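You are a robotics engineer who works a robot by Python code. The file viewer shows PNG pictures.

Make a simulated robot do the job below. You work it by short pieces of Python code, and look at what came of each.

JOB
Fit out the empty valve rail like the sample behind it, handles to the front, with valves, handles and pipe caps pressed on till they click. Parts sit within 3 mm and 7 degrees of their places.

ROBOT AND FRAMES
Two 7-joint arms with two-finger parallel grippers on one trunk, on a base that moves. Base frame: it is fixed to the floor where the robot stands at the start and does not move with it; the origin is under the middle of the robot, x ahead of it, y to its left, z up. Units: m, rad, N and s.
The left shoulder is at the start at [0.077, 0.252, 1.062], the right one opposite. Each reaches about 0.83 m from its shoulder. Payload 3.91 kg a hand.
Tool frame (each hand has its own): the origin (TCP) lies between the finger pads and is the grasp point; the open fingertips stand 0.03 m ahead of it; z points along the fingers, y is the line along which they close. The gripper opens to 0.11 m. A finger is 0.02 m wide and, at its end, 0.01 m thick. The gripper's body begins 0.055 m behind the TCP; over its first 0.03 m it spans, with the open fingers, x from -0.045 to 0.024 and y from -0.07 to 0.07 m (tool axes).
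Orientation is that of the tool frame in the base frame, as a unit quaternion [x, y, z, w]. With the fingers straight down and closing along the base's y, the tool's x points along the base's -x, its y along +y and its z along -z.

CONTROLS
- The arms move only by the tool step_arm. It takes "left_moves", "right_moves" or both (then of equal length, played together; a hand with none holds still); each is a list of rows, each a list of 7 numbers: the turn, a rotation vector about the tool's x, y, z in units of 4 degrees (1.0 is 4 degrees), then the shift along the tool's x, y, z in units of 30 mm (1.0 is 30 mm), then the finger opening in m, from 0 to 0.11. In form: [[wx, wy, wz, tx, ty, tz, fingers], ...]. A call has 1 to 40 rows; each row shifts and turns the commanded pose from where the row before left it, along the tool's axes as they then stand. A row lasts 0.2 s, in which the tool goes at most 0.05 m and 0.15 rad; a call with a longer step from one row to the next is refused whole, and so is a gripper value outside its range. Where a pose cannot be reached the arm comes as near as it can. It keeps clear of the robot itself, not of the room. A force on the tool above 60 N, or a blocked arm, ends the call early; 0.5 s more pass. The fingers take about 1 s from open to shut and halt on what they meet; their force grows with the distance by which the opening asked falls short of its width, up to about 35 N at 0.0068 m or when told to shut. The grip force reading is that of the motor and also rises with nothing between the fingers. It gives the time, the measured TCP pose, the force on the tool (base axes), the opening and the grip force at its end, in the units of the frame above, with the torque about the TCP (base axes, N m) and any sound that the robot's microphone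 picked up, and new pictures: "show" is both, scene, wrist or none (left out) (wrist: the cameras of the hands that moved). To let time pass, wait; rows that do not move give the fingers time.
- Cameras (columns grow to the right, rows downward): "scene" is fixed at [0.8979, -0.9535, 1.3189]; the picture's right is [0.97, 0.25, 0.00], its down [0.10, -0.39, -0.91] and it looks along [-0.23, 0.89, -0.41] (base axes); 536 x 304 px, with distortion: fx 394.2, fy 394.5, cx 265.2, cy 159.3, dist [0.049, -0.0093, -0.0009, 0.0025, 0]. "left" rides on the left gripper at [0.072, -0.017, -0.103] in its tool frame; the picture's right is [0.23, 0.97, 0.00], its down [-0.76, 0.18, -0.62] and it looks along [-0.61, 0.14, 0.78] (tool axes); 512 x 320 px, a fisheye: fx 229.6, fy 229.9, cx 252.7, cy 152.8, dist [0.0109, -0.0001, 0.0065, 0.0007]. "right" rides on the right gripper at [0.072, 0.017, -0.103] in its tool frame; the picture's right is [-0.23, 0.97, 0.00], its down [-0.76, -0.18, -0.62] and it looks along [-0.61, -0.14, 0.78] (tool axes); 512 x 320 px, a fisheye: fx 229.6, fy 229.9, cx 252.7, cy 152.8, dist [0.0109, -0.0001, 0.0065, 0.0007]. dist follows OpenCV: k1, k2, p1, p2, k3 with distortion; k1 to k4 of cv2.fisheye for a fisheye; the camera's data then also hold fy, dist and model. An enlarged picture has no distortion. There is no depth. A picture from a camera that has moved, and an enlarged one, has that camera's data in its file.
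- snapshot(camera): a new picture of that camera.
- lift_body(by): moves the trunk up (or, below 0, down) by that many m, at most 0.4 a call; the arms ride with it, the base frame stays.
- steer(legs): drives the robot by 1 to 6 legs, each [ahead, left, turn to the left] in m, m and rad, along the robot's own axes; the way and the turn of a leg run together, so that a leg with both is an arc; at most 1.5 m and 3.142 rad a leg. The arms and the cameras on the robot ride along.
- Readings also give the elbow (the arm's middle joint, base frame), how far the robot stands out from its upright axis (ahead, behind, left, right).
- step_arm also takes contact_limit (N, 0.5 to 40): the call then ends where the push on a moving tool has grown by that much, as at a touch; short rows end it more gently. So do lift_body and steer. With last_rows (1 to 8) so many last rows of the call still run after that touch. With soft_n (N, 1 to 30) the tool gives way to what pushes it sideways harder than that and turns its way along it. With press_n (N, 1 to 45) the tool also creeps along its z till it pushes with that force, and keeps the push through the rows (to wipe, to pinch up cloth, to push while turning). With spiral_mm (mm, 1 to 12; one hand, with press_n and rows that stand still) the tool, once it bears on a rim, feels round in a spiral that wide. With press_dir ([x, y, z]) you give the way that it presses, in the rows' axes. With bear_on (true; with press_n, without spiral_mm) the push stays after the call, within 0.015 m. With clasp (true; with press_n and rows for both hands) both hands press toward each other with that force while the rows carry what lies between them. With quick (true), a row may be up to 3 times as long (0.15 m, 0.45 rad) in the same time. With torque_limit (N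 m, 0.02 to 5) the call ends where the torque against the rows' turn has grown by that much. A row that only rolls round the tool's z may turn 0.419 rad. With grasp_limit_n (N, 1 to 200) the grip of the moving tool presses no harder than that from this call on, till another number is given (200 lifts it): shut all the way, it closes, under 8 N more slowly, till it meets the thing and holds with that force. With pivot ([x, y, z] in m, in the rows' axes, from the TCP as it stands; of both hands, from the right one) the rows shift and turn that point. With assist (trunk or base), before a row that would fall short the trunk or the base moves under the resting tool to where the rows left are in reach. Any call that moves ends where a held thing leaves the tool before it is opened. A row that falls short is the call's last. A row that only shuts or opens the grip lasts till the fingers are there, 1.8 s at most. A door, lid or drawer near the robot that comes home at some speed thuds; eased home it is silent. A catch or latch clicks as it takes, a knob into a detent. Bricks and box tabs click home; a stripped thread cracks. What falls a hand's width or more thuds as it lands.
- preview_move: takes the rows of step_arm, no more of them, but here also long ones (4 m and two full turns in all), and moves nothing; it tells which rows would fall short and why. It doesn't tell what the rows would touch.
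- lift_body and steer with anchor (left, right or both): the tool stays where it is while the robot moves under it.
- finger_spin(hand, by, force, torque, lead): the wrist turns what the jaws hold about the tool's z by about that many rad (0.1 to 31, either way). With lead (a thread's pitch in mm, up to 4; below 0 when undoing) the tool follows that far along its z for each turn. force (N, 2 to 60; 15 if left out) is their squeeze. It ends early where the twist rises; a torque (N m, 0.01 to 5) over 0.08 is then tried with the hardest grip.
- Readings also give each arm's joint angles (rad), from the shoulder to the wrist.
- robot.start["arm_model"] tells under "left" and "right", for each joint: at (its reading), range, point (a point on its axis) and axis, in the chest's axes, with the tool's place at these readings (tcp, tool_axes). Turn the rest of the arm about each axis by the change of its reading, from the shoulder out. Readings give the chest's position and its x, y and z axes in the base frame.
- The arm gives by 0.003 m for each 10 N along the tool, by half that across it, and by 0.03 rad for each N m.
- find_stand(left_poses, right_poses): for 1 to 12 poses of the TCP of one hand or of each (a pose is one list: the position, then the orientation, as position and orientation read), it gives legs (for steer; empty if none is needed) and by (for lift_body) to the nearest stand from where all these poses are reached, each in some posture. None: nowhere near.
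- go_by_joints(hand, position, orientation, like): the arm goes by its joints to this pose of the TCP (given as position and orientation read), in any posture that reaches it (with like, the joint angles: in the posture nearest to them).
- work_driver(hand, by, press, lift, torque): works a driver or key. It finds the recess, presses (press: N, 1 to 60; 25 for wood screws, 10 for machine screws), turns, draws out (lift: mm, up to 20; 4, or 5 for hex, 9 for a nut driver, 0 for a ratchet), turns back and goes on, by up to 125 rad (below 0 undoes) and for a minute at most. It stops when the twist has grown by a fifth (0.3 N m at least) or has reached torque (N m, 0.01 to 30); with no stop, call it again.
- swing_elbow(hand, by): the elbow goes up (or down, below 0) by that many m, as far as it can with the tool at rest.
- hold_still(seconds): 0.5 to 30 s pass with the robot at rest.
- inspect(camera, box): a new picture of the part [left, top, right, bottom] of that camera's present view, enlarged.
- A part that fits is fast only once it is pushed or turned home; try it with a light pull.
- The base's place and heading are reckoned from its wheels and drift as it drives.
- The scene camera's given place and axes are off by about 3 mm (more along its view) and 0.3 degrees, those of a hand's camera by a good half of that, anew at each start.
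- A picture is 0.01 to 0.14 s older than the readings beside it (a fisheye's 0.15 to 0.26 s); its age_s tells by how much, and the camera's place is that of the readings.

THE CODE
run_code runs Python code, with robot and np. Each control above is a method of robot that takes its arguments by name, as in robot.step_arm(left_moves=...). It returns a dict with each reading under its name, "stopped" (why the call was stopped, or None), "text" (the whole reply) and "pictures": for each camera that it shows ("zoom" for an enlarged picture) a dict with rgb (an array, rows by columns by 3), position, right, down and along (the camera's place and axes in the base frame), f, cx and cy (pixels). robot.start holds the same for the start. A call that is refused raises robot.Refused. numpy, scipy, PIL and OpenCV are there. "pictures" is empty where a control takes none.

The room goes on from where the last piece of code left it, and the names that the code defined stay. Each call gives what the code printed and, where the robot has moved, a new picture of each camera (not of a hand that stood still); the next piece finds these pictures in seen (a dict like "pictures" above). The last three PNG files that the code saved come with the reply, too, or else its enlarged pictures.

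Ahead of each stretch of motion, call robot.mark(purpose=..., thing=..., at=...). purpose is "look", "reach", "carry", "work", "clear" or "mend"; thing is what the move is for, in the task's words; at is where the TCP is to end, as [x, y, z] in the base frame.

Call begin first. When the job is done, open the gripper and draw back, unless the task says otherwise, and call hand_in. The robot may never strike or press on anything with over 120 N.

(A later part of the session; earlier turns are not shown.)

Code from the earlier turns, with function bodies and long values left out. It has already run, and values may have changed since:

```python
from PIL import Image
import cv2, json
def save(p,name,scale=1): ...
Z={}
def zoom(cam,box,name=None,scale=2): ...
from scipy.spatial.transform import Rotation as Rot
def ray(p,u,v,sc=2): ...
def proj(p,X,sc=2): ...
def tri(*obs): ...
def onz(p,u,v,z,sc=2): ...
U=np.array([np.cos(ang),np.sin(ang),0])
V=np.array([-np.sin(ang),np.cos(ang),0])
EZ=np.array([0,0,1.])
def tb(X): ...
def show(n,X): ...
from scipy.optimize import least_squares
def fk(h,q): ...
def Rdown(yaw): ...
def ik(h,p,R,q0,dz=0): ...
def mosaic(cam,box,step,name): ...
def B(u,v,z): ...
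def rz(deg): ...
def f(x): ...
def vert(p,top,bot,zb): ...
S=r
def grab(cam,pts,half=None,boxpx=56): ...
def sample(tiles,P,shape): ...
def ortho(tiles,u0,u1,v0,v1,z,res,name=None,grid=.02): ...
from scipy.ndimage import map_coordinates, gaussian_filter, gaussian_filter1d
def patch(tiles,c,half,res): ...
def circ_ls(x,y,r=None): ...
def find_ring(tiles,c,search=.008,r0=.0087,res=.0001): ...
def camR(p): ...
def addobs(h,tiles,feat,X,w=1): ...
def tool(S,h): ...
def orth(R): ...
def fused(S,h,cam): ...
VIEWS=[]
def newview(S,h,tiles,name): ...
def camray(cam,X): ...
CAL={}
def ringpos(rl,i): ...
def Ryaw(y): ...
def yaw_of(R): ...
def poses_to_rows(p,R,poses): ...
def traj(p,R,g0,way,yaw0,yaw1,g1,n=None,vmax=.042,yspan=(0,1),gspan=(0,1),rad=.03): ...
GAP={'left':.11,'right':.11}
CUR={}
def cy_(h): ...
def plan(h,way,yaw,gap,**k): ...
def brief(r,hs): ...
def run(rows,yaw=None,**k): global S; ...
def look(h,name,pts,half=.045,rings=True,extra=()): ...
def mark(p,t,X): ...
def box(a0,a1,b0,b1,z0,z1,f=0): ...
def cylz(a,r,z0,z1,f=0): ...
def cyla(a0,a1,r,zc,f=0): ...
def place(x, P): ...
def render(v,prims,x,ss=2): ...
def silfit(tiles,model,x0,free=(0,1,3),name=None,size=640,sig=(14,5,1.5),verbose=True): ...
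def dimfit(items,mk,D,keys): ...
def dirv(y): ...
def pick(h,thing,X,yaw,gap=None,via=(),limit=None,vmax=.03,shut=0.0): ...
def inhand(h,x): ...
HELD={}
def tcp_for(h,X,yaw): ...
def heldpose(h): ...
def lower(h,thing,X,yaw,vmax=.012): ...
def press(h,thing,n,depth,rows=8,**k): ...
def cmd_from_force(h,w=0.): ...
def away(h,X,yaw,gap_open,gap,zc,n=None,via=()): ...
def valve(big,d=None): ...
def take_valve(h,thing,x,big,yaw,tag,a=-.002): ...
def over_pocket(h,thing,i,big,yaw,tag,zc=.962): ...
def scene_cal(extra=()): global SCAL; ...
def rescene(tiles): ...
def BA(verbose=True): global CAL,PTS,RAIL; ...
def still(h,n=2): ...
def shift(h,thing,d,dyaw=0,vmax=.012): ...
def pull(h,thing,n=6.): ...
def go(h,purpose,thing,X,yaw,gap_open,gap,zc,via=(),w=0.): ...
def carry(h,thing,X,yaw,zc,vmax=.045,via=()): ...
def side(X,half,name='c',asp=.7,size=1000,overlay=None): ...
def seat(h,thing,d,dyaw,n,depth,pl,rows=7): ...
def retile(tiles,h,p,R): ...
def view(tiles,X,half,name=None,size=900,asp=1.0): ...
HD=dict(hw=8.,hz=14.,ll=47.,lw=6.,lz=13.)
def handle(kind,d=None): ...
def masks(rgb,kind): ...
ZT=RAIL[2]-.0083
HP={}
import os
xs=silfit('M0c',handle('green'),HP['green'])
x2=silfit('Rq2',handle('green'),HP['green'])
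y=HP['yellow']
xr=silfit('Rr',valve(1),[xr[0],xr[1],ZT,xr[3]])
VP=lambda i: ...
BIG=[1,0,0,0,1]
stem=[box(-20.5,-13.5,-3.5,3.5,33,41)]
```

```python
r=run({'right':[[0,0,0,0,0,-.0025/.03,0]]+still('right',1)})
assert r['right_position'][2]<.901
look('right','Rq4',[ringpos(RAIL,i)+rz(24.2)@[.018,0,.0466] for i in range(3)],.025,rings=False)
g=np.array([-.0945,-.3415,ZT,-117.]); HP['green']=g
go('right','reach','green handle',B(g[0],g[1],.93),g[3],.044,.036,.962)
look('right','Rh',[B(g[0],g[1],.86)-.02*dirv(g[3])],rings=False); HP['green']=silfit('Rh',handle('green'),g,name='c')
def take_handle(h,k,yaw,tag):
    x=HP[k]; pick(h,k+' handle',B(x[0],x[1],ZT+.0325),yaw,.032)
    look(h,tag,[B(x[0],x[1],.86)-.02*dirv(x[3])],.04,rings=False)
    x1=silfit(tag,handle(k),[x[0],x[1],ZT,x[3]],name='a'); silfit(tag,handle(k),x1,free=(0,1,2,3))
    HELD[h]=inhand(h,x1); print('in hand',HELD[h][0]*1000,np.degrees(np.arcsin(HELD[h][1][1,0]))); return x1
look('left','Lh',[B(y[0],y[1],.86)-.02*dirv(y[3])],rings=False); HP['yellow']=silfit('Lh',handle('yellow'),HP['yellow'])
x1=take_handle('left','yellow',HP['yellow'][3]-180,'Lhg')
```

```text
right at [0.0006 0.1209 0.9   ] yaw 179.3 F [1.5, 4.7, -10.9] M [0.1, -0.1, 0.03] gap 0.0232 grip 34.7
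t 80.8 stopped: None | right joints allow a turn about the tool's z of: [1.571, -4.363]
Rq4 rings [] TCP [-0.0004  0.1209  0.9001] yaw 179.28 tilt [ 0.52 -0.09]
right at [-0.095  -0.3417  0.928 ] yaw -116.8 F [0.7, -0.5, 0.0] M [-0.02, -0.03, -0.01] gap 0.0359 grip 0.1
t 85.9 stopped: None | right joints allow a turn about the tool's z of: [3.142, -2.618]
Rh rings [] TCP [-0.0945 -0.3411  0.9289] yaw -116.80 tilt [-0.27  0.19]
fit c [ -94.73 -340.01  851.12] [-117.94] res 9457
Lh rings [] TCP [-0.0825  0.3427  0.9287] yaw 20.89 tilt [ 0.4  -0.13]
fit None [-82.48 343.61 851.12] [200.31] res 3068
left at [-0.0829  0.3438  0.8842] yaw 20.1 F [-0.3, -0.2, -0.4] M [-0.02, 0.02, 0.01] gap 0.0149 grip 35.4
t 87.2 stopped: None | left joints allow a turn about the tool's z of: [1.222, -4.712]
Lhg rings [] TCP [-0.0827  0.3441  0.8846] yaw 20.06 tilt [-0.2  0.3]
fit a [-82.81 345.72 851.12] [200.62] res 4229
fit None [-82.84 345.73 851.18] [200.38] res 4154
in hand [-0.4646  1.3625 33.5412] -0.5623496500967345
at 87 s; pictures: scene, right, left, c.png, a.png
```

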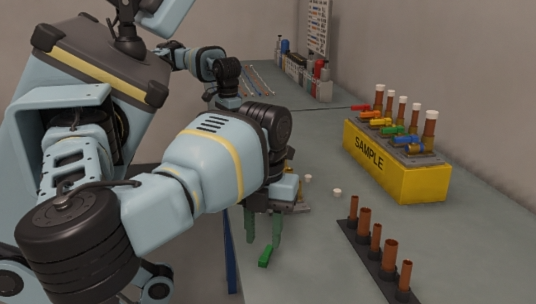

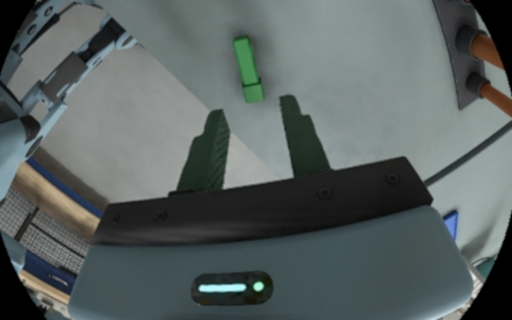

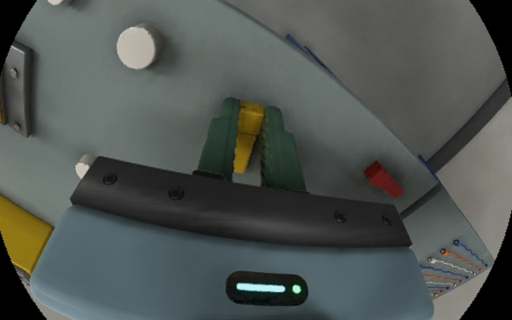

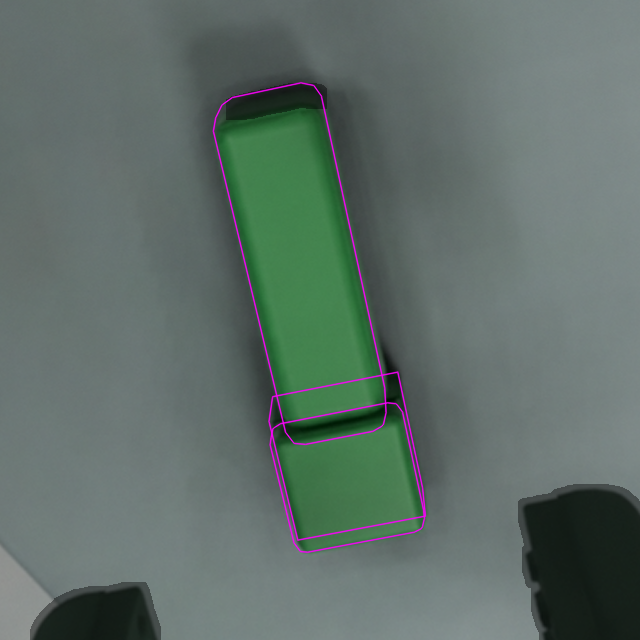

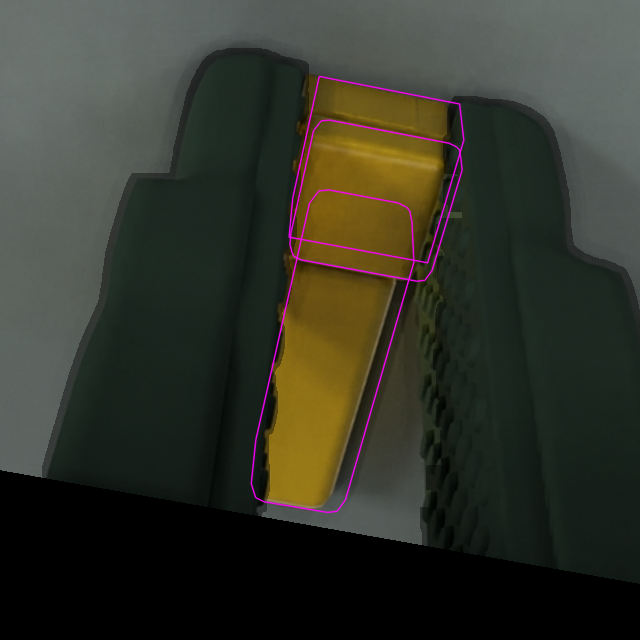

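```python
def masks(rgb,kind):
    f=gaussian_filter(rgb.astype(np.float32),(.8,.8,0)); R_,G_,B_=f[...,0],f[...,1],f[...,2]; s=f.sum(2)+12
    fing=((G_-R_)/s>.055)&((G_-B_)/s>.02)&((G_-B_)/s<(.095 if kind=='green' else .115))
    if kind=='gold': m=np.clip(((R_-B_)/s-.03)/.12,0,1)
    else:
        val={'blue':B_-R_,'green':G_-B_}.get(kind,R_-B_)/s; top=np.percentile(val[val>.6*np.percentile(val,99)],50)
        m=np.clip((val/top-.4)/.3,0,1)
    fing=cv2.morphologyEx(fing.astype(np.uint8),cv2.MORPH_OPEN,np.ones((9,9),np.uint8))
    return m,cv2.dilate(fing,np.ones((9,9),np.uint8))>0
x1=silfit('Lhg',handle('yellow'),x1,name='a',size=900); x2=silfit('Lhg',handle('yellow'),x1,free=(0,1,2,3)); print(inhand('left',x1)[0]*1000)
silfit('Lh',handle('yellow'),x1,free=(0,1,2,3))
def sockpos(i): return ringpos(RAIL,i)+rz(RAIL[3]+24.7)@[.018,0,.0466]
def find_circle(tiles,c,radii,search=.003,res=.00008,srange=.025):
    """radii: (radius, height over c) of edges that share one upright axis"""
    if isinstance(tiles,str): tiles=Z[tiles]
    rm=max(r for r,_ in radii); im,n=patch(tiles,c,rm+search+.003,res); f=np.log(im.astype(np.float32)+12)
    gx=np.stack([gaussian_filter(f[...,k],1.3,order=(0,1)) for k in range(3)]); gy=np.stack([gaussian_filter(f[...,k],1.3,order=(1,0)) for k in range(3)])
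    o=np.array(tiles[-1]['position']); th=np.linspace(0,2*np.pi,120,endpoint=False); cs,sn=np.cos(th),np.sin(th)
    def curves(p):
        for r,dz in radii:
            k=(o[2]-c[2])/(o[2]-c[2]-dz); off=(c-o)*(k-1); rr=r*k*p[2]/res
            yield n+p[0]-off@V/res+rr*cs, n+p[1]-off@U/res+rr*sn
    def score(p):
        t=0
        for x,y in curves(p):
            g=np.sqrt(sum((map_coordinates(gx[k],[y,x],order=1)*cs+map_coordinates(gy[k],[y,x],order=1)*sn)**2 for k in range(3))); t+=np.tanh(g/.06).mean()
        return t/len(radii)
    G=np.tanh(np.sqrt((gx**2+gy**2).sum(0))/.06).astype(np.float32); m=int(search/res); cand=[]
    for s in np.arange(1-srange,1+srange+1e-6,.0125):
        T=np.zeros((2*(n-m)+1,)*2,np.float32)
        for x,y in curves([0,0,s]): np.add.at(T,(np.round(y-m).astype(int),np.round(x-m).astype(int)),1)
        cc=cv2.matchTemplate(G,T,cv2.TM_CCORR)
        for _ in range(3):
            j,i=np.unravel_index(cc.argmax(),cc.shape); cand.append([i-m,j-m,s]); cv2.circle(cc,(int(i),int(j)),6,0,-1)
    from scipy.optimize import minimize
    p=max(cand,key=score); s=minimize(lambda q:-score([q[0],q[1],q[2]/100]),[p[0],p[1],p[2]*100],method='Nelder-Mead',options=dict(initial_simplex=np.array([p[0],p[1],p[2]*100])+np.r_[[[0,0,0]],np.eye(3)],xatol=.05,fatol=1e-4)); p=s.x/[1,1,100]
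    ov=np.clip(im*(150/np.percentile(im,90)),0,255).astype(np.uint8)
    for x,y in curves(p):
        for a,b in zip(x[::3],y[::3]): cv2.circle(ov,(int(round(a)),int(round(b))),1,(255,0,255),-1)
    return c-p[1]*res*U-p[0]*res*V,p[2],-s.fun,cv2.resize(ov,(400,400),interpolation=cv2.INTER_AREA)
SOCK=lambda i:[(.0138,0),(.0128,0),(.0113,-.0015)] if BIG[i] else [(.0103,0),(.0093,0),(.0078,-.0015)]
ims=[]
for i in range(3):
    X,s,q,ov=find_circle('Rq4',sockpos(i),SOCK(i)); print(i,(tb(X)-tb(sockpos(i)))*1000,s,q); ims.append(ov)
Image.fromarray(np.hstack(ims)).save('b.png')
```

```text
fit a [-82.09 344.3  851.12] [199.86] res 2219
fit None [-81.43 344.85 849.48] [199.84] res 823
[-0.6513 -0.2151 33.5314]
fit None [-81.33 344.39 848.11] [200.39] res 1002
0 [-0.098   0.2241  0.    ] 0.9938534606964297 0.9127145415557919
1 [-0.1164 -0.0033  0.    ] 0.9935521895325418 0.8592907491358681
2 [-0.0476  0.0794  0.    ] 0.9921622916579033 0.8179584516249904
at 87 s; pictures: a.png, b.png
```

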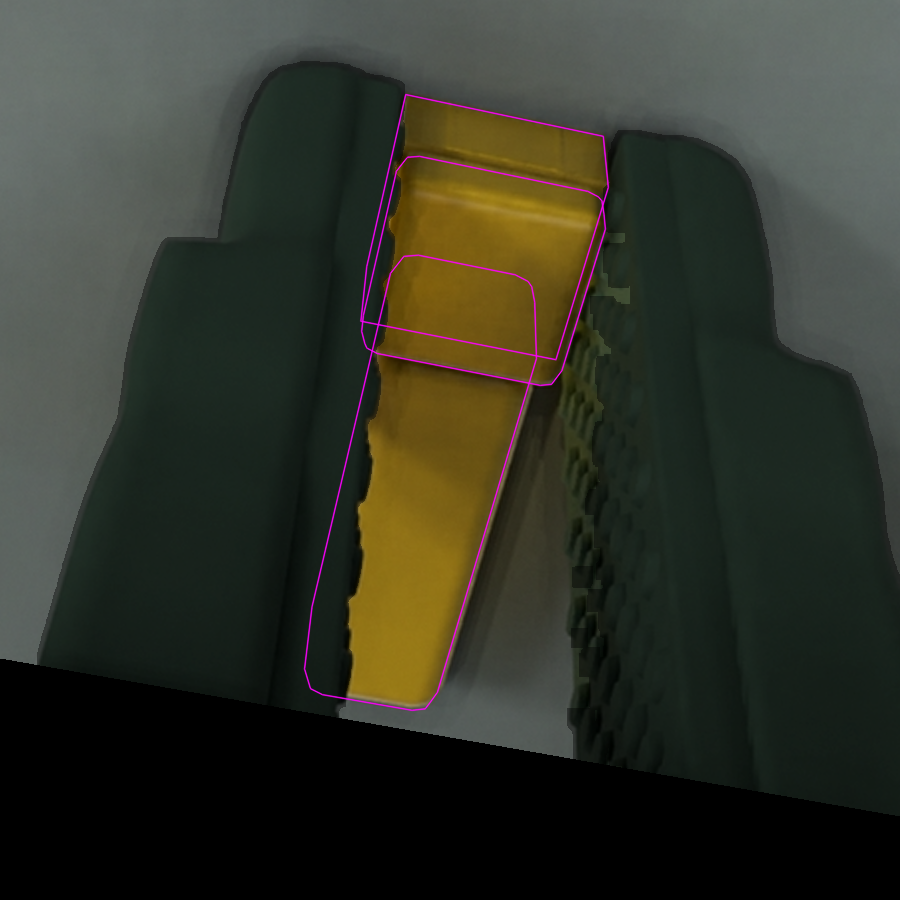

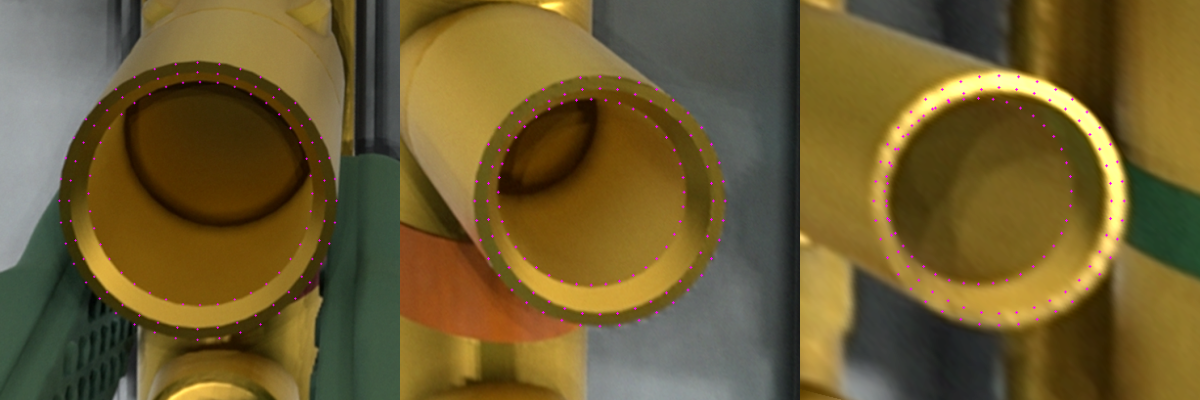

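```python
ZT=RAIL[2]-.010
SOCK=lambda i:[(.01375,0),(.01255,0),(.01125,-.0013)] if BIG[i] else [(.01025,0),(.00905,0),(.00775,-.0013)]
x1=silfit('Lhg',handle('yellow'),[x2[0],x2[1],ZT,x2[3]]); HELD['left']=inhand('left',x1); print(HELD['left'][0]*1000)
def stempos(i,z=.041): return ringpos(RAIL,i)+rz(RAIL[3]+24.7)@[-.017,0,z]
def locate(h,name,feats,extra_pts,half=.04,png='b'):
    """feats: (centre, radii) circles of known place; refines this view's tool position"""
    t=grab(h,extra_pts,half); p,R=fused(S,h,t[-1]); obs=[]; ims=[]
    for c,rad in feats:
        tt=retile(grab(h,[c],max(r for r,_ in rad)+.008),h,p,R); X,s,q,ov=find_circle(tt,c,rad); ims.append(ov)
        print('  circle off',np.round((tb(X)-tb(c))[:2]*1000,2),'scale %.4f score %.2f'%(s,q))
        if q>.5: obs.append((c,X,s))
    o=p+R@CAL[h][0]
    def f(d):
        r=[d/.0008]
        for c,X,s in obs:
            k=(o[2]+d[2]-c[2])/(o[2]-c[2]); r.append(((o+d+(X-o)*k)-c)[:2]/(.00012*np.linalg.norm(c-o)/.13)); r.append([(s*k-1)/.006])
        return np.concatenate(r)
    d=least_squares(f,np.zeros(3),x_scale=.001,loss='soft_l1').x; CUR[h]=(p+d,R); Z[name]=retile(t,h,p+d,R)
    print(name,'corr',np.round([d@U*1000,d@V*1000,d[2]*1000],2),'TCP',tb(p+d),'yaw %.2f'%yaw_of(R),'tilt',np.round(np.degrees([R[:,2]@U,R[:,2]@V]),2))
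    if ims: Image.fromarray(np.hstack(ims)).save(png+'.png')
def over_stem(h,k,i,yaw,nb,zc=.962):
    carry(h,k+' handle',tcp_for(h,stempos(i)+EZ*.006,yaw),yaw,zc)
    return check_stem(h,k,i,nb)
def check_stem(h,k,i,nb):
    locate(h,'H',[(sockpos(j),SOCK(j)) for j in nb],[stempos(i)+EZ*.008-.012*U])
    hp=heldpose(h); md=handle(k); md['skip']=[]
    v=view('H',stempos(i)+EZ*.008-.006*U,.036,None,800); im=np.clip(v['rgb']*1.3,0,255).astype(np.uint8); Z['a']=v
    for prims,x,col in((md['on'],hp,(255,0,255)),(stem+[cylz(-17,9,32.9,33)],VP(i),(0,255,255))):
        for P in prims:
            hl=cv2.convexHull(proj(v,place(x,P),1).astype(np.float32))[:,0]; cv2.polylines(im,[np.round(hl*16).astype(np.int32)],True,col,1,cv2.LINE_AA,4)
    Image.fromarray(im).save('a.png')
    rel=hp[:3]-tb(stempos(i)); dy=(hp[3]-RAIL[3]+180)%360-180; print('handle minus stem top mm',rel*1000,'yaw',dy); return rel,dy
rel,dy=over_stem('left','yellow',2,180+RAIL[3],[1,2,3])
```

```text
fit None [-81.4  344.88 849.42] [199.82] res 850
[-1.503   0.0855 35.232 ]
left at [-0.0118 -0.0088  0.942 ] yaw 179.4 F [-1.1, -0.3, 0.1] M [-0.02, -0.04, 0.02] gap 0.0153 grip 35.0
t 93.7 stopped: None | left joints allow a turn about the tool's z of: [4.538, -1.92]
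  circle off [-1.07 -0.87] scale 1.0079 score 0.93
  circle off [-1.19 -0.83] scale 1.0071 score 0.90
  circle off [-1.24 -0.94] scale 1.0099 score 0.97
H corr [ 1.09  0.84 -0.24] TCP [-0.0106 -0.0086  0.9416] yaw 179.42 tilt [-0.14 -0.39]
handle minus stem top mm [2.2607 0.0933 5.9164] yaw -0.2940516520812366
at 94 s; pictures: scene, left, b.png, a.png
```

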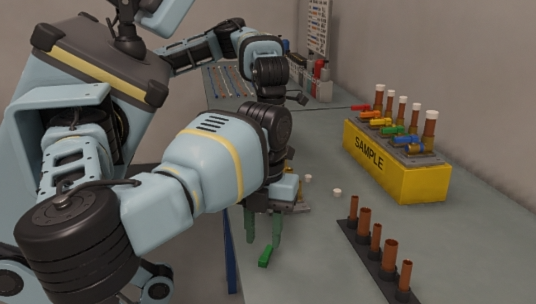

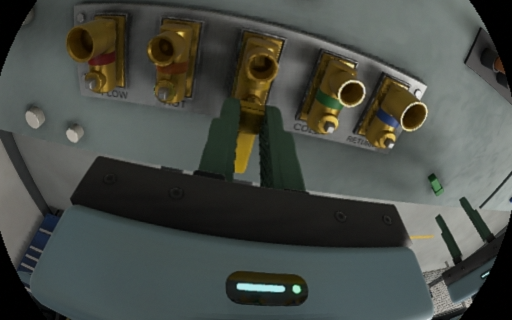

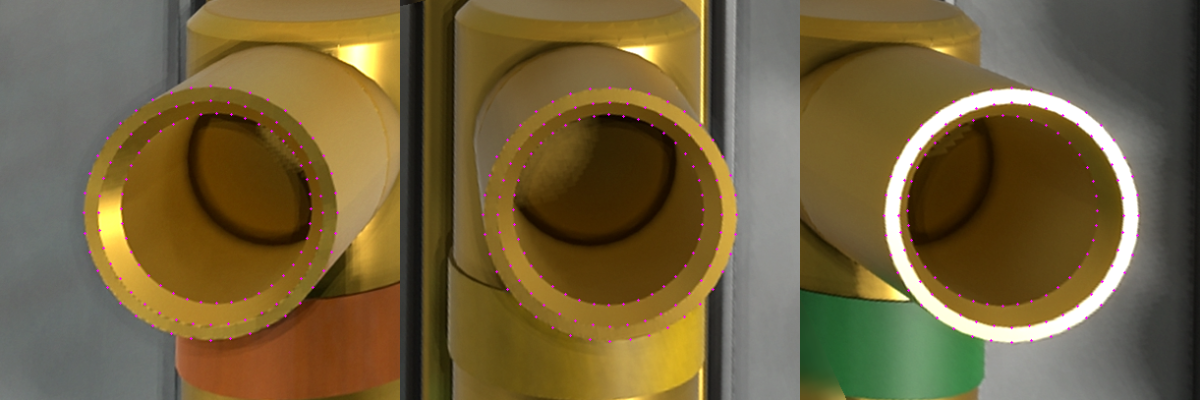

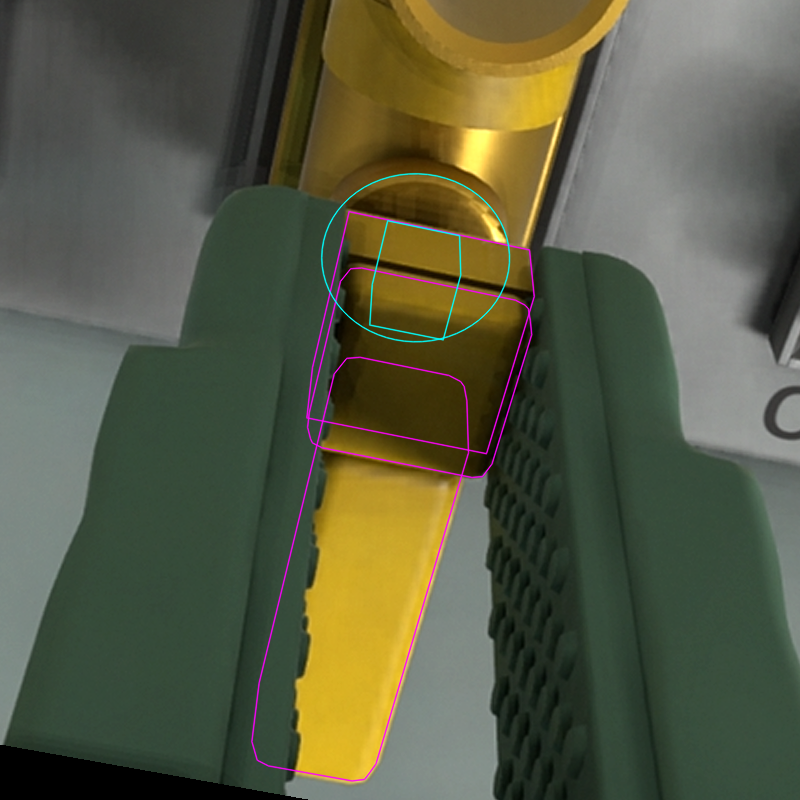

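```python
SOCK=lambda i:[(.0138,0),(.0126,0),(.0113,-.0013)] if BIG[i] else [(.0103,0),(.0091,0),(.0078,-.0013)]
def shift(h,thing,d,dyaw=0,vmax=.012,settle=0):
    p,R=CUR[h]; D=d[0]*U+d[1]*V+d[2]*EZ; T=p+D; mark('carry',thing,T); y=cy_(h)+dyaw
    return run({h:plan(h,[np.r_[T[:2],p[2]+.4*d[2]],T],y,GAP[h],vmax=vmax,yspan=(0,.7))+still(h,settle)},{h:y})
# keep the present tilt (the part was gripped at it): plain relative rows
def nudge(h,thing,d,dyaw=0,settle=1,n=2):
    p,R=CUR[h]; D=d[0]*U+d[1]*V+d[2]*EZ; mark('carry',thing,p+D); poses=[]
    for k in range(1,n+1):
        s=min(1,k/max(1,n-1)); poses.append((p+np.r_[D[:2]*s,D[2]*k/n],rz(dyaw*s)@R,GAP[h]))
    return run({h:poses_to_rows(p,R,poses)+still(h,settle)},{h:cy_(h)+dyaw})
nudge('left','yellow handle',[-rel[0],-rel[1],-(rel[2]-.0018)],-dy)
rel,dy=check_stem('left','yellow',2,[1,2,3])
```

```text
left at [-0.0129 -0.0104  0.9377] yaw 179.8 F [-0.2, -0.4, -0.6] M [0.0, 0.0, -0.05] gap 0.0153 grip 35.0
t 94.4 stopped: None | left joints allow a turn about the tool's z of: [4.538, -1.92]
  circle off [-0.25 -2.32] scale 0.9912 score 0.93
  circle off [-0.6  -1.73] scale 0.9962 score 0.90
  circle off [-0.88 -1.6 ] scale 0.9991 score 0.97
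H corr [0.79 1.91 0.58] TCP [-0.0131 -0.0083  0.938 ] yaw 179.78 tilt [ 0.   -0.18]
handle minus stem top mm [-0.0927  0.5048  2.3552] yaw 0.06011334624827214
at 94 s; pictures: scene, left, b.png, a.png
```

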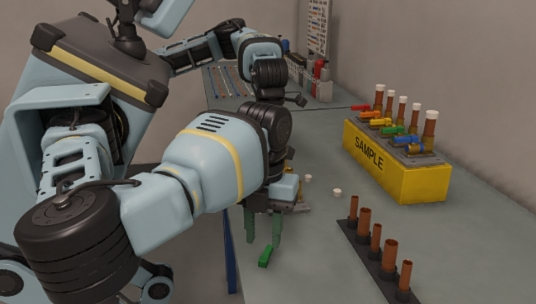

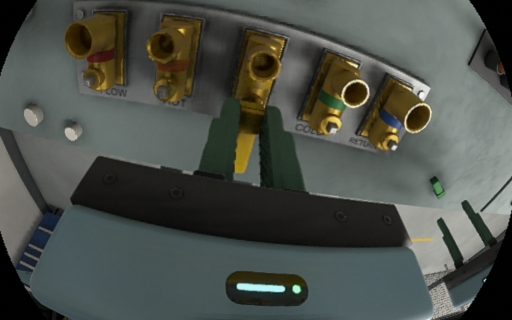

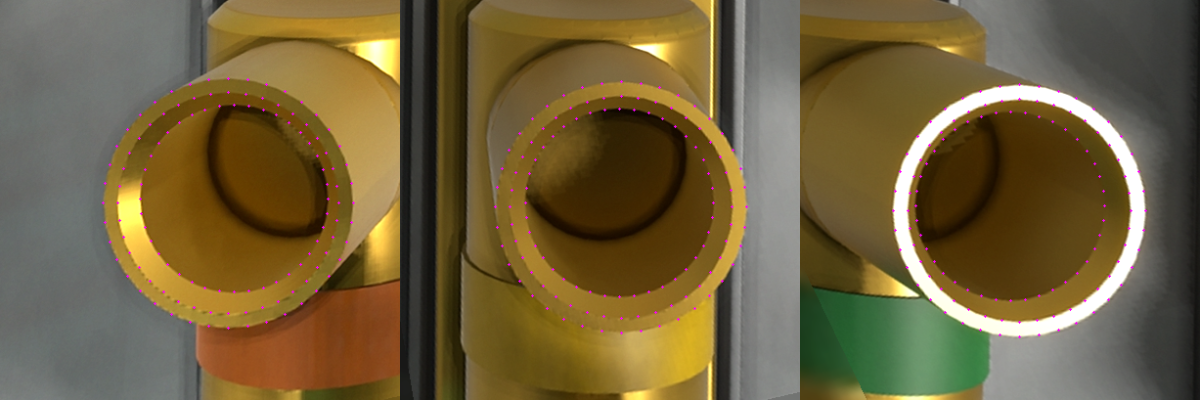

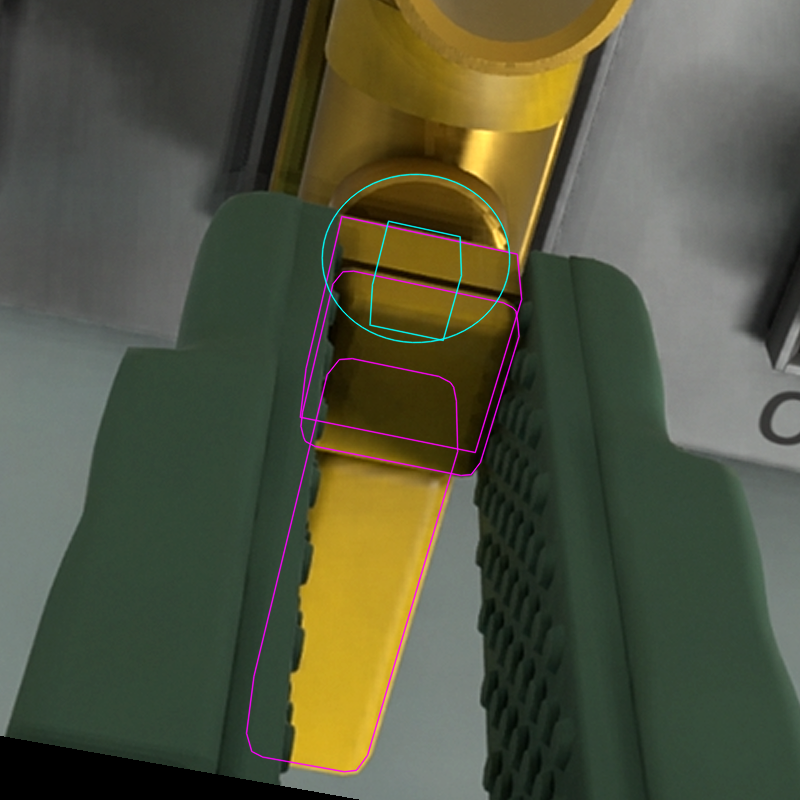

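```python
def press(h,thing,n,depth,rows=8,d=(0,0),**k):
    p,R=CUR[h]; z0=np.array(S[h+'_position']); mark('work',thing,p-EZ*depth); t=R.T@(d[0]*U+d[1]*V)/.03
    r=run({h:[[0,0,0,float(t[0]),float(t[1]),0,GAP[h]]]+still(h,rows-1)},press_n=n,**k)
    print('sank mm',np.round((tb(CUR[h][0])-tb(z0))*1000,1)); return r
clicked=lambda r:('snap' in r['text'] or 'click' in r['text'])
r=press('left','yellow handle',16,.0103,rows=7,d=(0,-.0004))
if clicked(r): pull('left','yellow handle',4)
```

```text
left at [-0.0134 -0.0089  0.9282] yaw 179.9 F [-1.1, 3.0, 15.4] M [-0.03, 0.06, 0.0] gap 0.0153 grip 34.8
t 96.0 stopped: None | left joints allow a turn about the tool's z of: [4.538, -1.92] / heard: snap, pop
sank mm [-0.5  1.5 -9.5]
left at [-0.0136 -0.0098  0.929 ] yaw 179.8 F [0.4, 0.1, -2.4] M [-0.04, 0.04, 0.02] gap 0.0153 grip 35.1
t 97.1 stopped: None | left joints allow a turn about the tool's z of: [4.538, -1.92]
rose mm 0.8
at 97 s; pictures: scene, left
```

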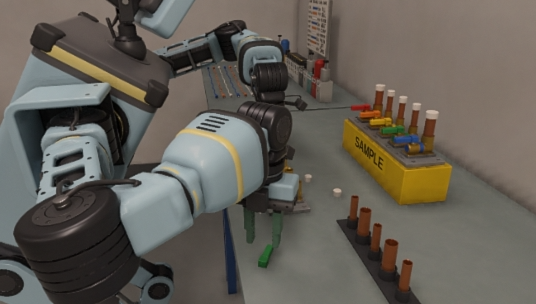

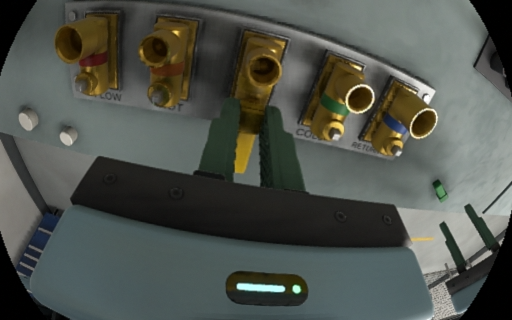

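```python
def locate(h,name,feats,extra_pts,half=.04,png='b'):
    t=grab(h,extra_pts,half); p,R=fused(S,h,t[-1]); obs=[]; ims=[]; o=p+R@CAL[h][0]; info=[]
    for c,rad in feats:
        tt=retile(grab(h,[c],max(r for r,_ in rad)+.008),h,p,R); X,s,q,ov=find_circle(tt,c,rad,search=.0035); ims.append(ov)
        info.append('%s s%.3f q%.2f'%(np.round((tb(X)-tb(c))[:2]*1000,2),s,q))
        if q>.55: obs.append((c,X,s))
    def f(x):
        d=x[:3]; Q=Rot.from_rotvec(x[3:]).as_matrix(); o2=p+d+Q@(o-p); r=[d/.0009,x[3:]/.002]
        for c,X,s in obs:
            D=Q@(X-o); k=(c[2]-o2[2])/D[2]; r.append((o2+D*k-c)[:2]/(.0001*np.linalg.norm(c-o)/.13)); r.append([(s*k-1)/.005])
        return np.concatenate(r)
    sol=least_squares(f,np.zeros(6),x_scale=.001,loss='soft_l1',f_scale=2); d=sol.x[:3]; R=Rot.from_rotvec(sol.x[3:]).as_matrix()@R
    CUR[h]=(p+d,R); Z[name]=retile(t,h,p+d,R); print(' | '.join(info))
    print(name,'corr',np.round([d@U*1000,d@V*1000,d[2]*1000],2),'cost %.1f'%(2*sol.cost),'TCP',tb(p+d),'yaw %.2f'%yaw_of(R),'tilt',np.round(np.degrees([R[:,2]@U,R[:,2]@V]),2))
    if ims and png: Image.fromarray(np.hstack(ims)).save(png+'.png')
rel,dy=check_stem('left','yellow',2,[1,2,3])
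r=run({'left':[[0,0,0,0,0,-.002/.03,0]]+still('left',2)})
```

```text
[-0.47 -0.32] s1.007 q0.94 | [-0.82 -0.93] s1.017 q0.92 | [-0.61 -1.04] s1.005 q0.97
H corr [ 0.39  0.67 -0.78] cost 12.0 TCP [-0.0132 -0.0092  0.9288] yaw 179.83 tilt [-0.19 -0.11]
handle minus stem top mm [-0.3312 -0.3064 -6.8459] yaw 0.1170738210015827
left at [-0.0135 -0.0087  0.9308] yaw 179.8 F [0.6, 0.8, -2.8] M [-0.01, 0.03, 0.04] gap 0.0153 grip 35.0
t 97.8 stopped: None | left joints allow a turn about the tool's z of: [4.538, -1.92]
at 98 s; pictures: scene, b.png, a.png
```

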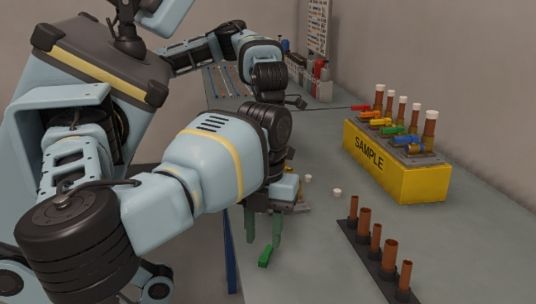

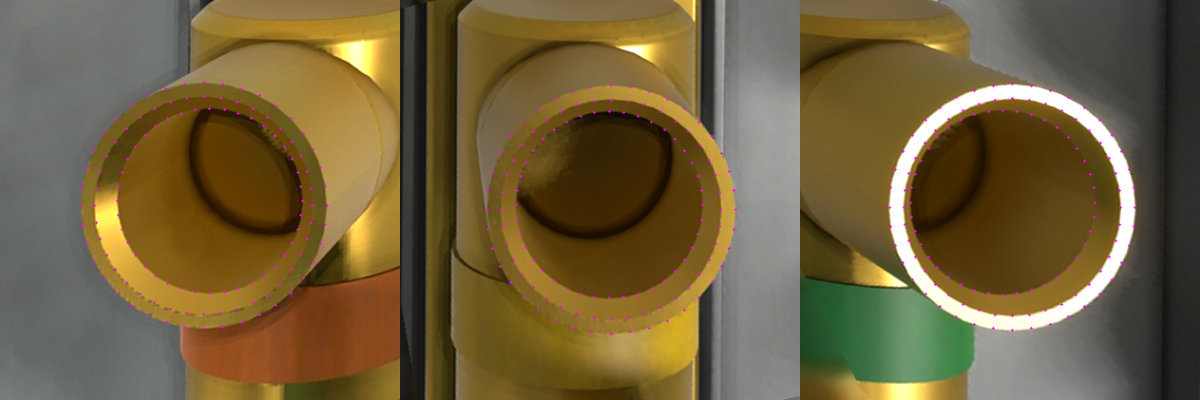

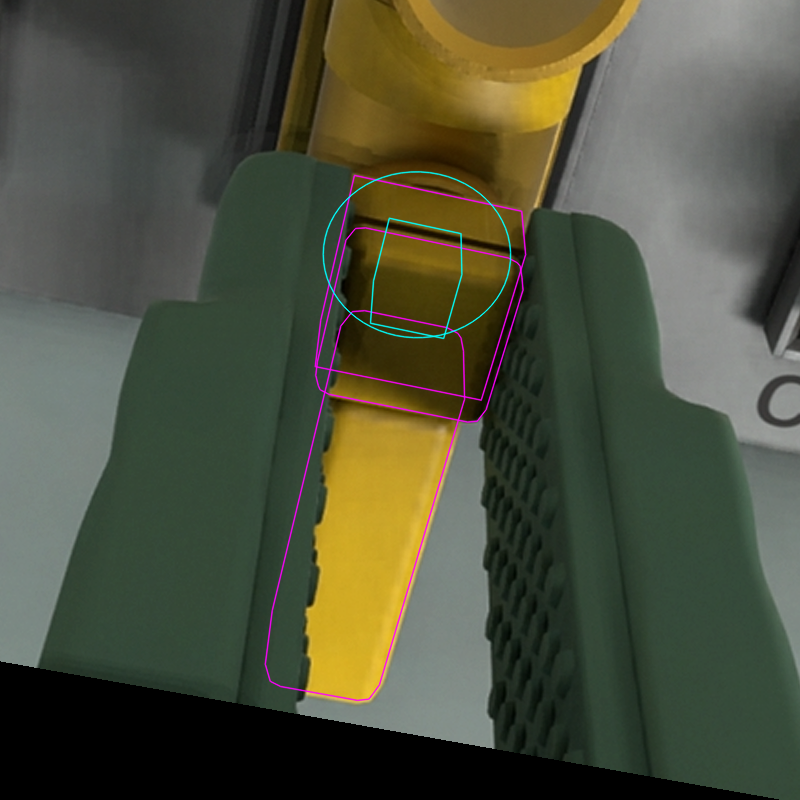

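```python
p,R=CUR['left']; mark('mend','yellow handle',p+EZ*.0075)
r=run({'left':[[0,0,0,0,0,-.00375/.03,0]]*2+still('left',2)})
rel,dy=check_stem('left','yellow',2,[1,2,3])
x=silfit('H',handle('yellow'),heldpose('left')); print(heldpose('left'))
```

```text
left at [-0.0122 -0.0077  0.9381] yaw 179.8 F [-0.7, 0.5, -3.1] M [-0.03, 0.02, 0.01] gap 0.0153 grip 34.7
t 98.7 stopped: None | left joints allow a turn about the tool's z of: [4.538, -1.92]
[ 0.07 -0.07] s0.997 q0.93 | [-3.11 -1.67] s1.017 q0.59 | [-0.14  0.43] s0.998 q0.97
H corr [ 0.33 -0.04  0.27] cost 172.6 TCP [-0.0125 -0.009   0.9385] yaw 179.86 tilt [-0.02 -0.2 ]
handle minus stem top mm [ 0.5198 -0.2003  2.8649] yaw 0.13869588902051078
fit None [ -4.59  -8.96 903.28] [0.6] res 4684
[-0.014  -0.0092  0.9033 -0.3821]
at 99 s; pictures: scene, left, b.png, a.png
```

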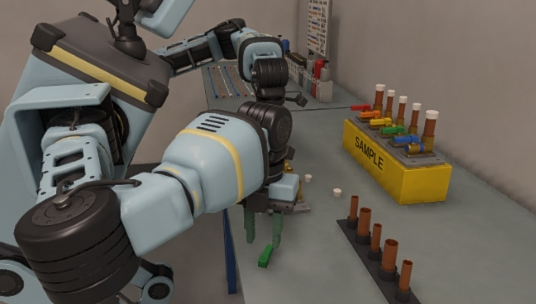

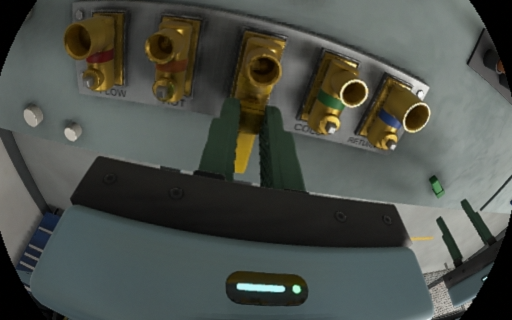

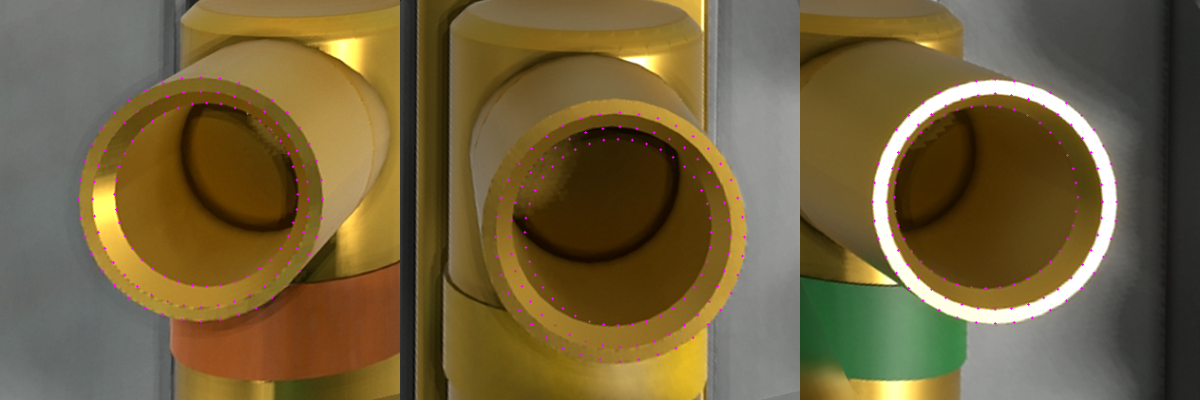

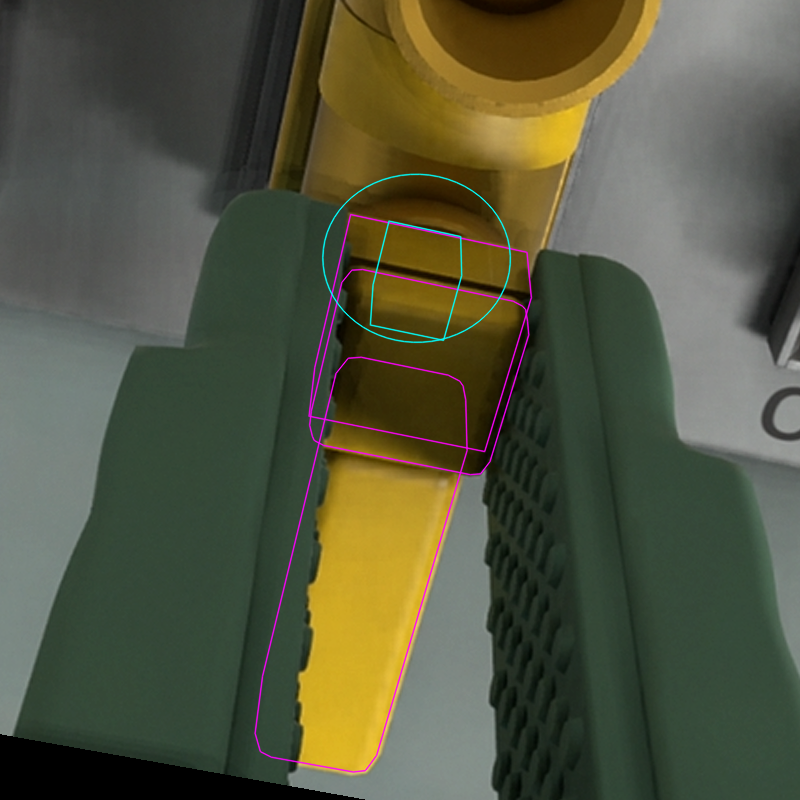

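```python
locate('left','H',[(sockpos(j),SOCK(j)) for j in (0,1,3,4)],[ringpos(RAIL,2)+EZ*.025],.055,png=None)
hp=heldpose('left'); dz=hp[2]-stempos(2,.033)[2]; print('handle',hp,'rel',(hp[:3]-tb(stempos(2,.033)))*1000)
c=sockpos(2)+EZ*dz; tt=retile(grab('left',[c],.02),'left',*CUR['left']); X,s,q,ov=find_circle(tt,c,SOCK(2)); print((tb(X)-tb(c))*1000,s,q)
x=VP(2)+[0,0,dz,0]; x[:2]+=(tb(X)-tb(c))[:2]
v=view('H',ringpos(RAIL,2)+EZ*.025+.01*U,.045,None,900); im=np.clip(v['rgb']*1.3,0,255).astype(np.uint8)
for prims,xx,col in((valve(0)['on'][:1],x,(255,0,255)),([box(-34.4,34.4,-17.45,17.45,5.4,5.5)],VP(2),(0,255,255))):
    for P in prims:
        hl=cv2.convexHull(proj(v,place(xx,P),1).astype(np.float32))[:,0]; cv2.polylines(im,[np.round(hl*16).astype(np.int32)],True,col,1,cv2.LINE_AA,4)
Image.fromarray(im).save('a.png')
```

```text
[ 0.19 -0.19] s0.994 q0.91 | [ 0.07 -0.08] s0.997 q0.93 | [-0.14  0.43] s0.998 q0.97 | [-0.21  0.48] s0.995 q0.99
H corr [ 0.14 -0.19  0.4 ] cost 2.0 TCP [-0.0126 -0.0091  0.9386] yaw 179.86 tilt [-0.03 -0.14]
handle [-0.0142 -0.0093  0.9034 -0.3791] rel [ 0.3224 -0.3087 10.9994]
[ 0.7606 -0.0023  0.    ] 1.0012994944961733 0.9255811807588138
at 99 s; pictures: a.png
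```

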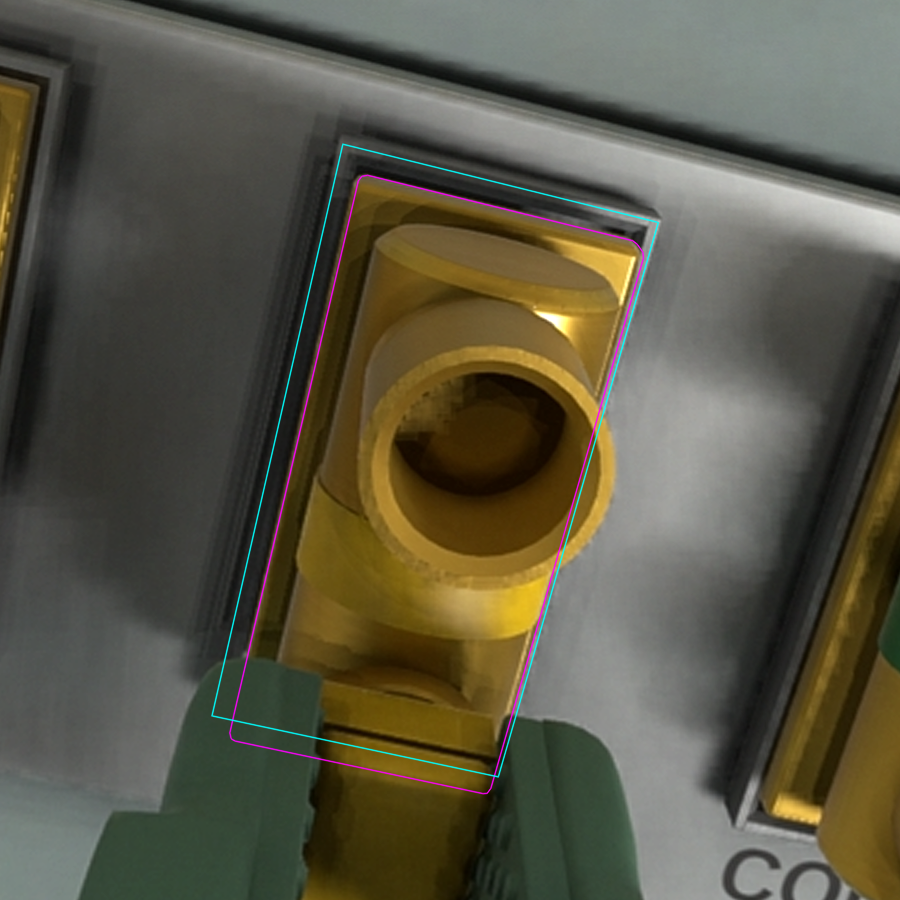

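```python
r=press('left','yellow valve',20,.011,rows=8,d=(-.0004,.0001))
if clicked(r) and 'pop' not in r['text']: pull('left','yellow valve',7)
```

```text
left at [-0.0136 -0.0096  0.9281] yaw -180.0 F [-1.0, 2.1, 18.8] M [0.02, 0.1, -0.04] gap 0.0153 grip 34.9
t 100.6 stopped: None | left joints allow a turn about the tool's z of: [4.538, -1.92]
sank mm [ -1.4  -1.9 -10. ]
at 101 s; pictures: scene, left
```

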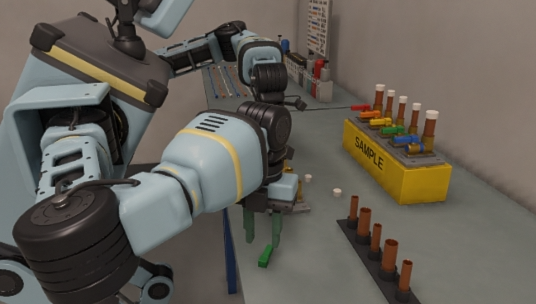

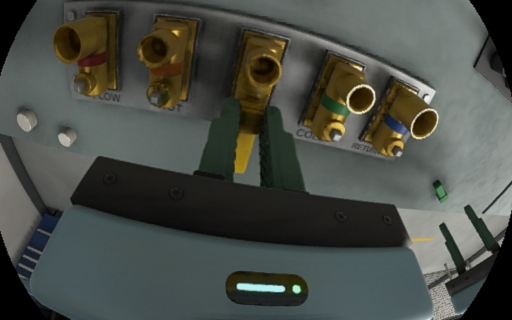

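```python
def valve_state(h,i,nb):
    locate(h,'H',[(sockpos(j),SOCK(j)) for j in nb],[ringpos(RAIL,i)+EZ*.025],.055,png=None)
    hp=heldpose(h); print('handle rel',(hp[:3]-tb(stempos(i,.033)))*1000,hp[3]-RAIL[3])
    c=sockpos(i); tt=retile(grab(h,[c],.02),h,*CUR[h]); X,s,q,ov=find_circle(tt,c,SOCK(i)); print('own socket',(tb(X)-tb(c))*1000,s,q)
    v=view('H',ringpos(RAIL,i)+EZ*.025+.0*U,.05,None,900); im=np.clip(v['rgb']*1.3,0,255).astype(np.uint8)
    for prims,xx,col in((valve(0)['on'][:1]+handle('red')['on'][:0],VP(i),(255,0,255)),(handle('red')['on'],hp,(255,0,255)),([box(-34.4,34.4,-17.45,17.45,5.4,5.5)],VP(i),(0,255,255))):
        for P in prims:
            hl=cv2.convexHull(proj(v,place(xx,P),1).astype(np.float32))[:,0]; cv2.polylines(im,[np.round(hl*16).astype(np.int32)],True,col,1,cv2.LINE_AA,4)
    Image.fromarray(im).save('a.png')
valve_state('left',2,(0,1,3,4))
_=side(ringpos(RAIL,2)+EZ*.02+.03*U,.05)
```

```text
[-0.59 -0.79] s0.999 q0.91 | [-0.52 -0.91] s1.002 q0.94 | [-0.51 -0.9 ] s1.003 q0.97 | [-0.4 -1. ] s0.998 q0.98
H corr [ 0.48  0.91 -0.07] cost 2.5 TCP [-0.0138 -0.009   0.9273] yaw 179.91 tilt [ 0.1 -0.3]
handle rel [-0.7667 -0.259  -0.3885] 0.1921004211173309
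own socket [-0.2434  0.1857  0.    ] 0.9984072769978704 0.9176782407792486
at 101 s; pictures: a.png, c.png
```

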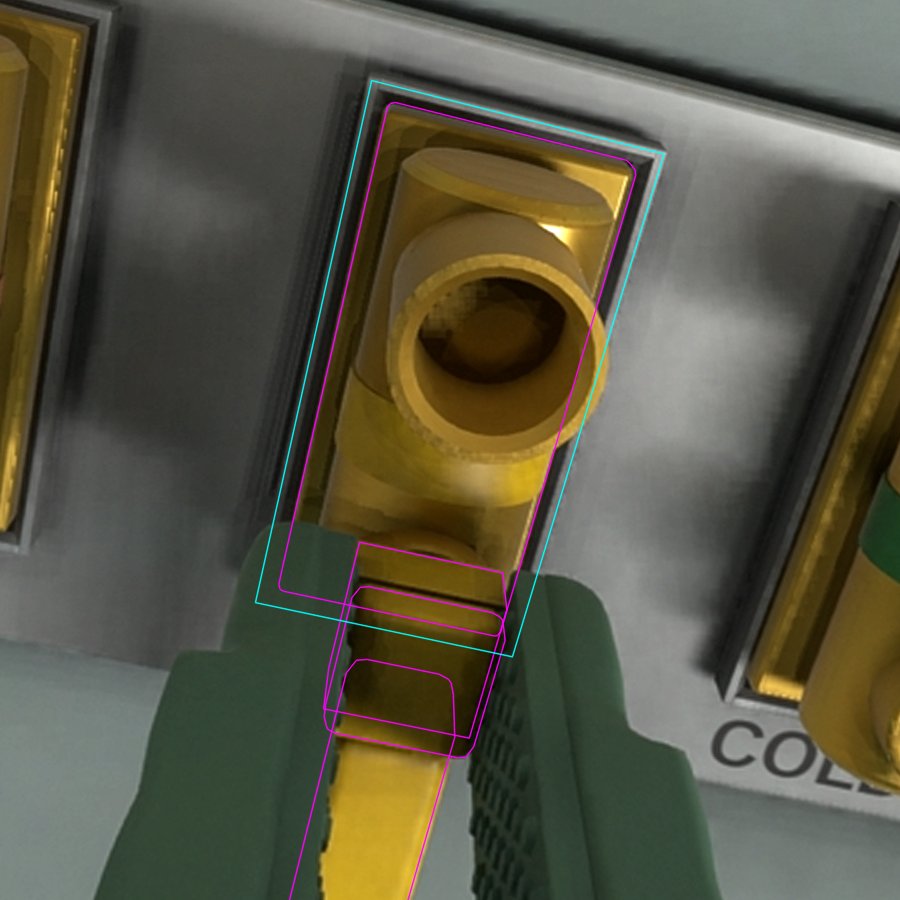

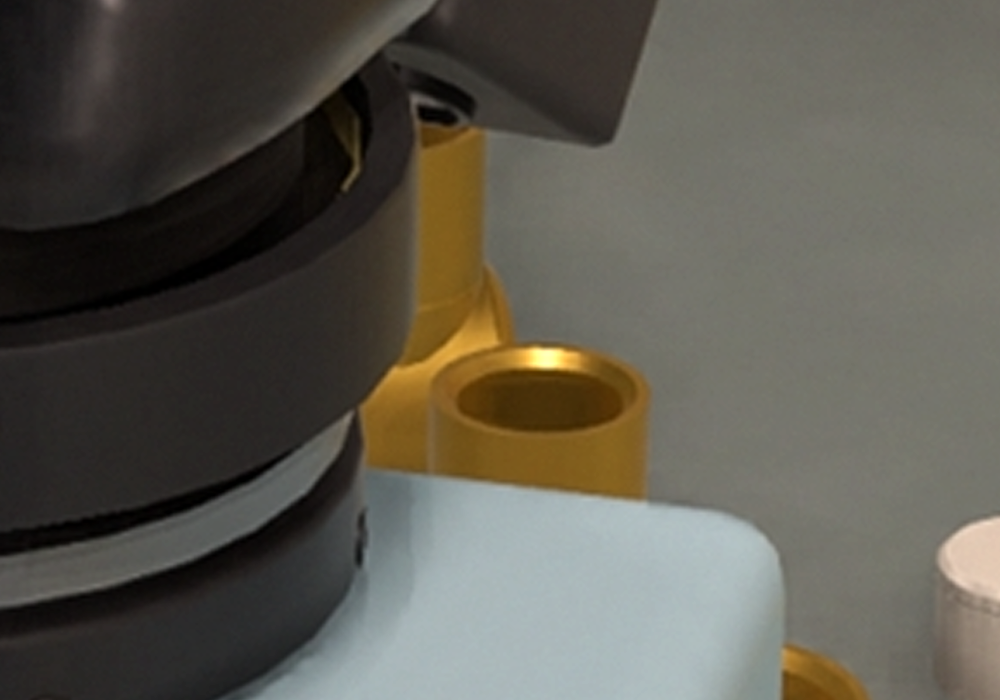

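```python
r=press('left','yellow valve',30,.0,rows=6,d=(.0005,.0003))
```

```text
left at [-0.0136 -0.0097  0.9281] yaw -180.0 F [-3.4, 3.5, 27.3] M [0.03, 0.16, 0.0] gap 0.0153 grip 34.8
t 102.0 stopped: None | left joints allow a turn about the tool's z of: [4.538, -1.92]
sank mm [ 0.  -0.1  0. ]
at 102 s; pictures: scene
```

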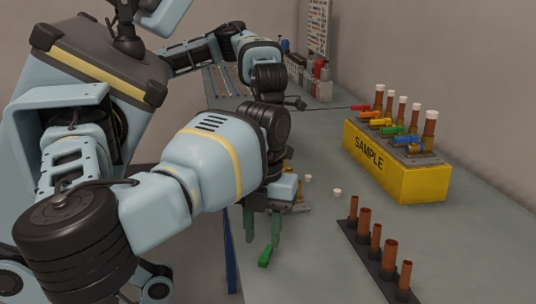

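```python
r=pull('left','yellow valve',8)
```

```text
left at [-0.0136 -0.009   0.9313] yaw 179.8 F [0.7, 0.0, -2.9] M [-0.08, 0.02, 0.0] gap 0.0153 grip 35.0
t 103.1 stopped: None | left joints allow a turn about the tool's z of: [4.538, -1.92]
rose mm 3.2
at 103 s; pictures: scene, left
```

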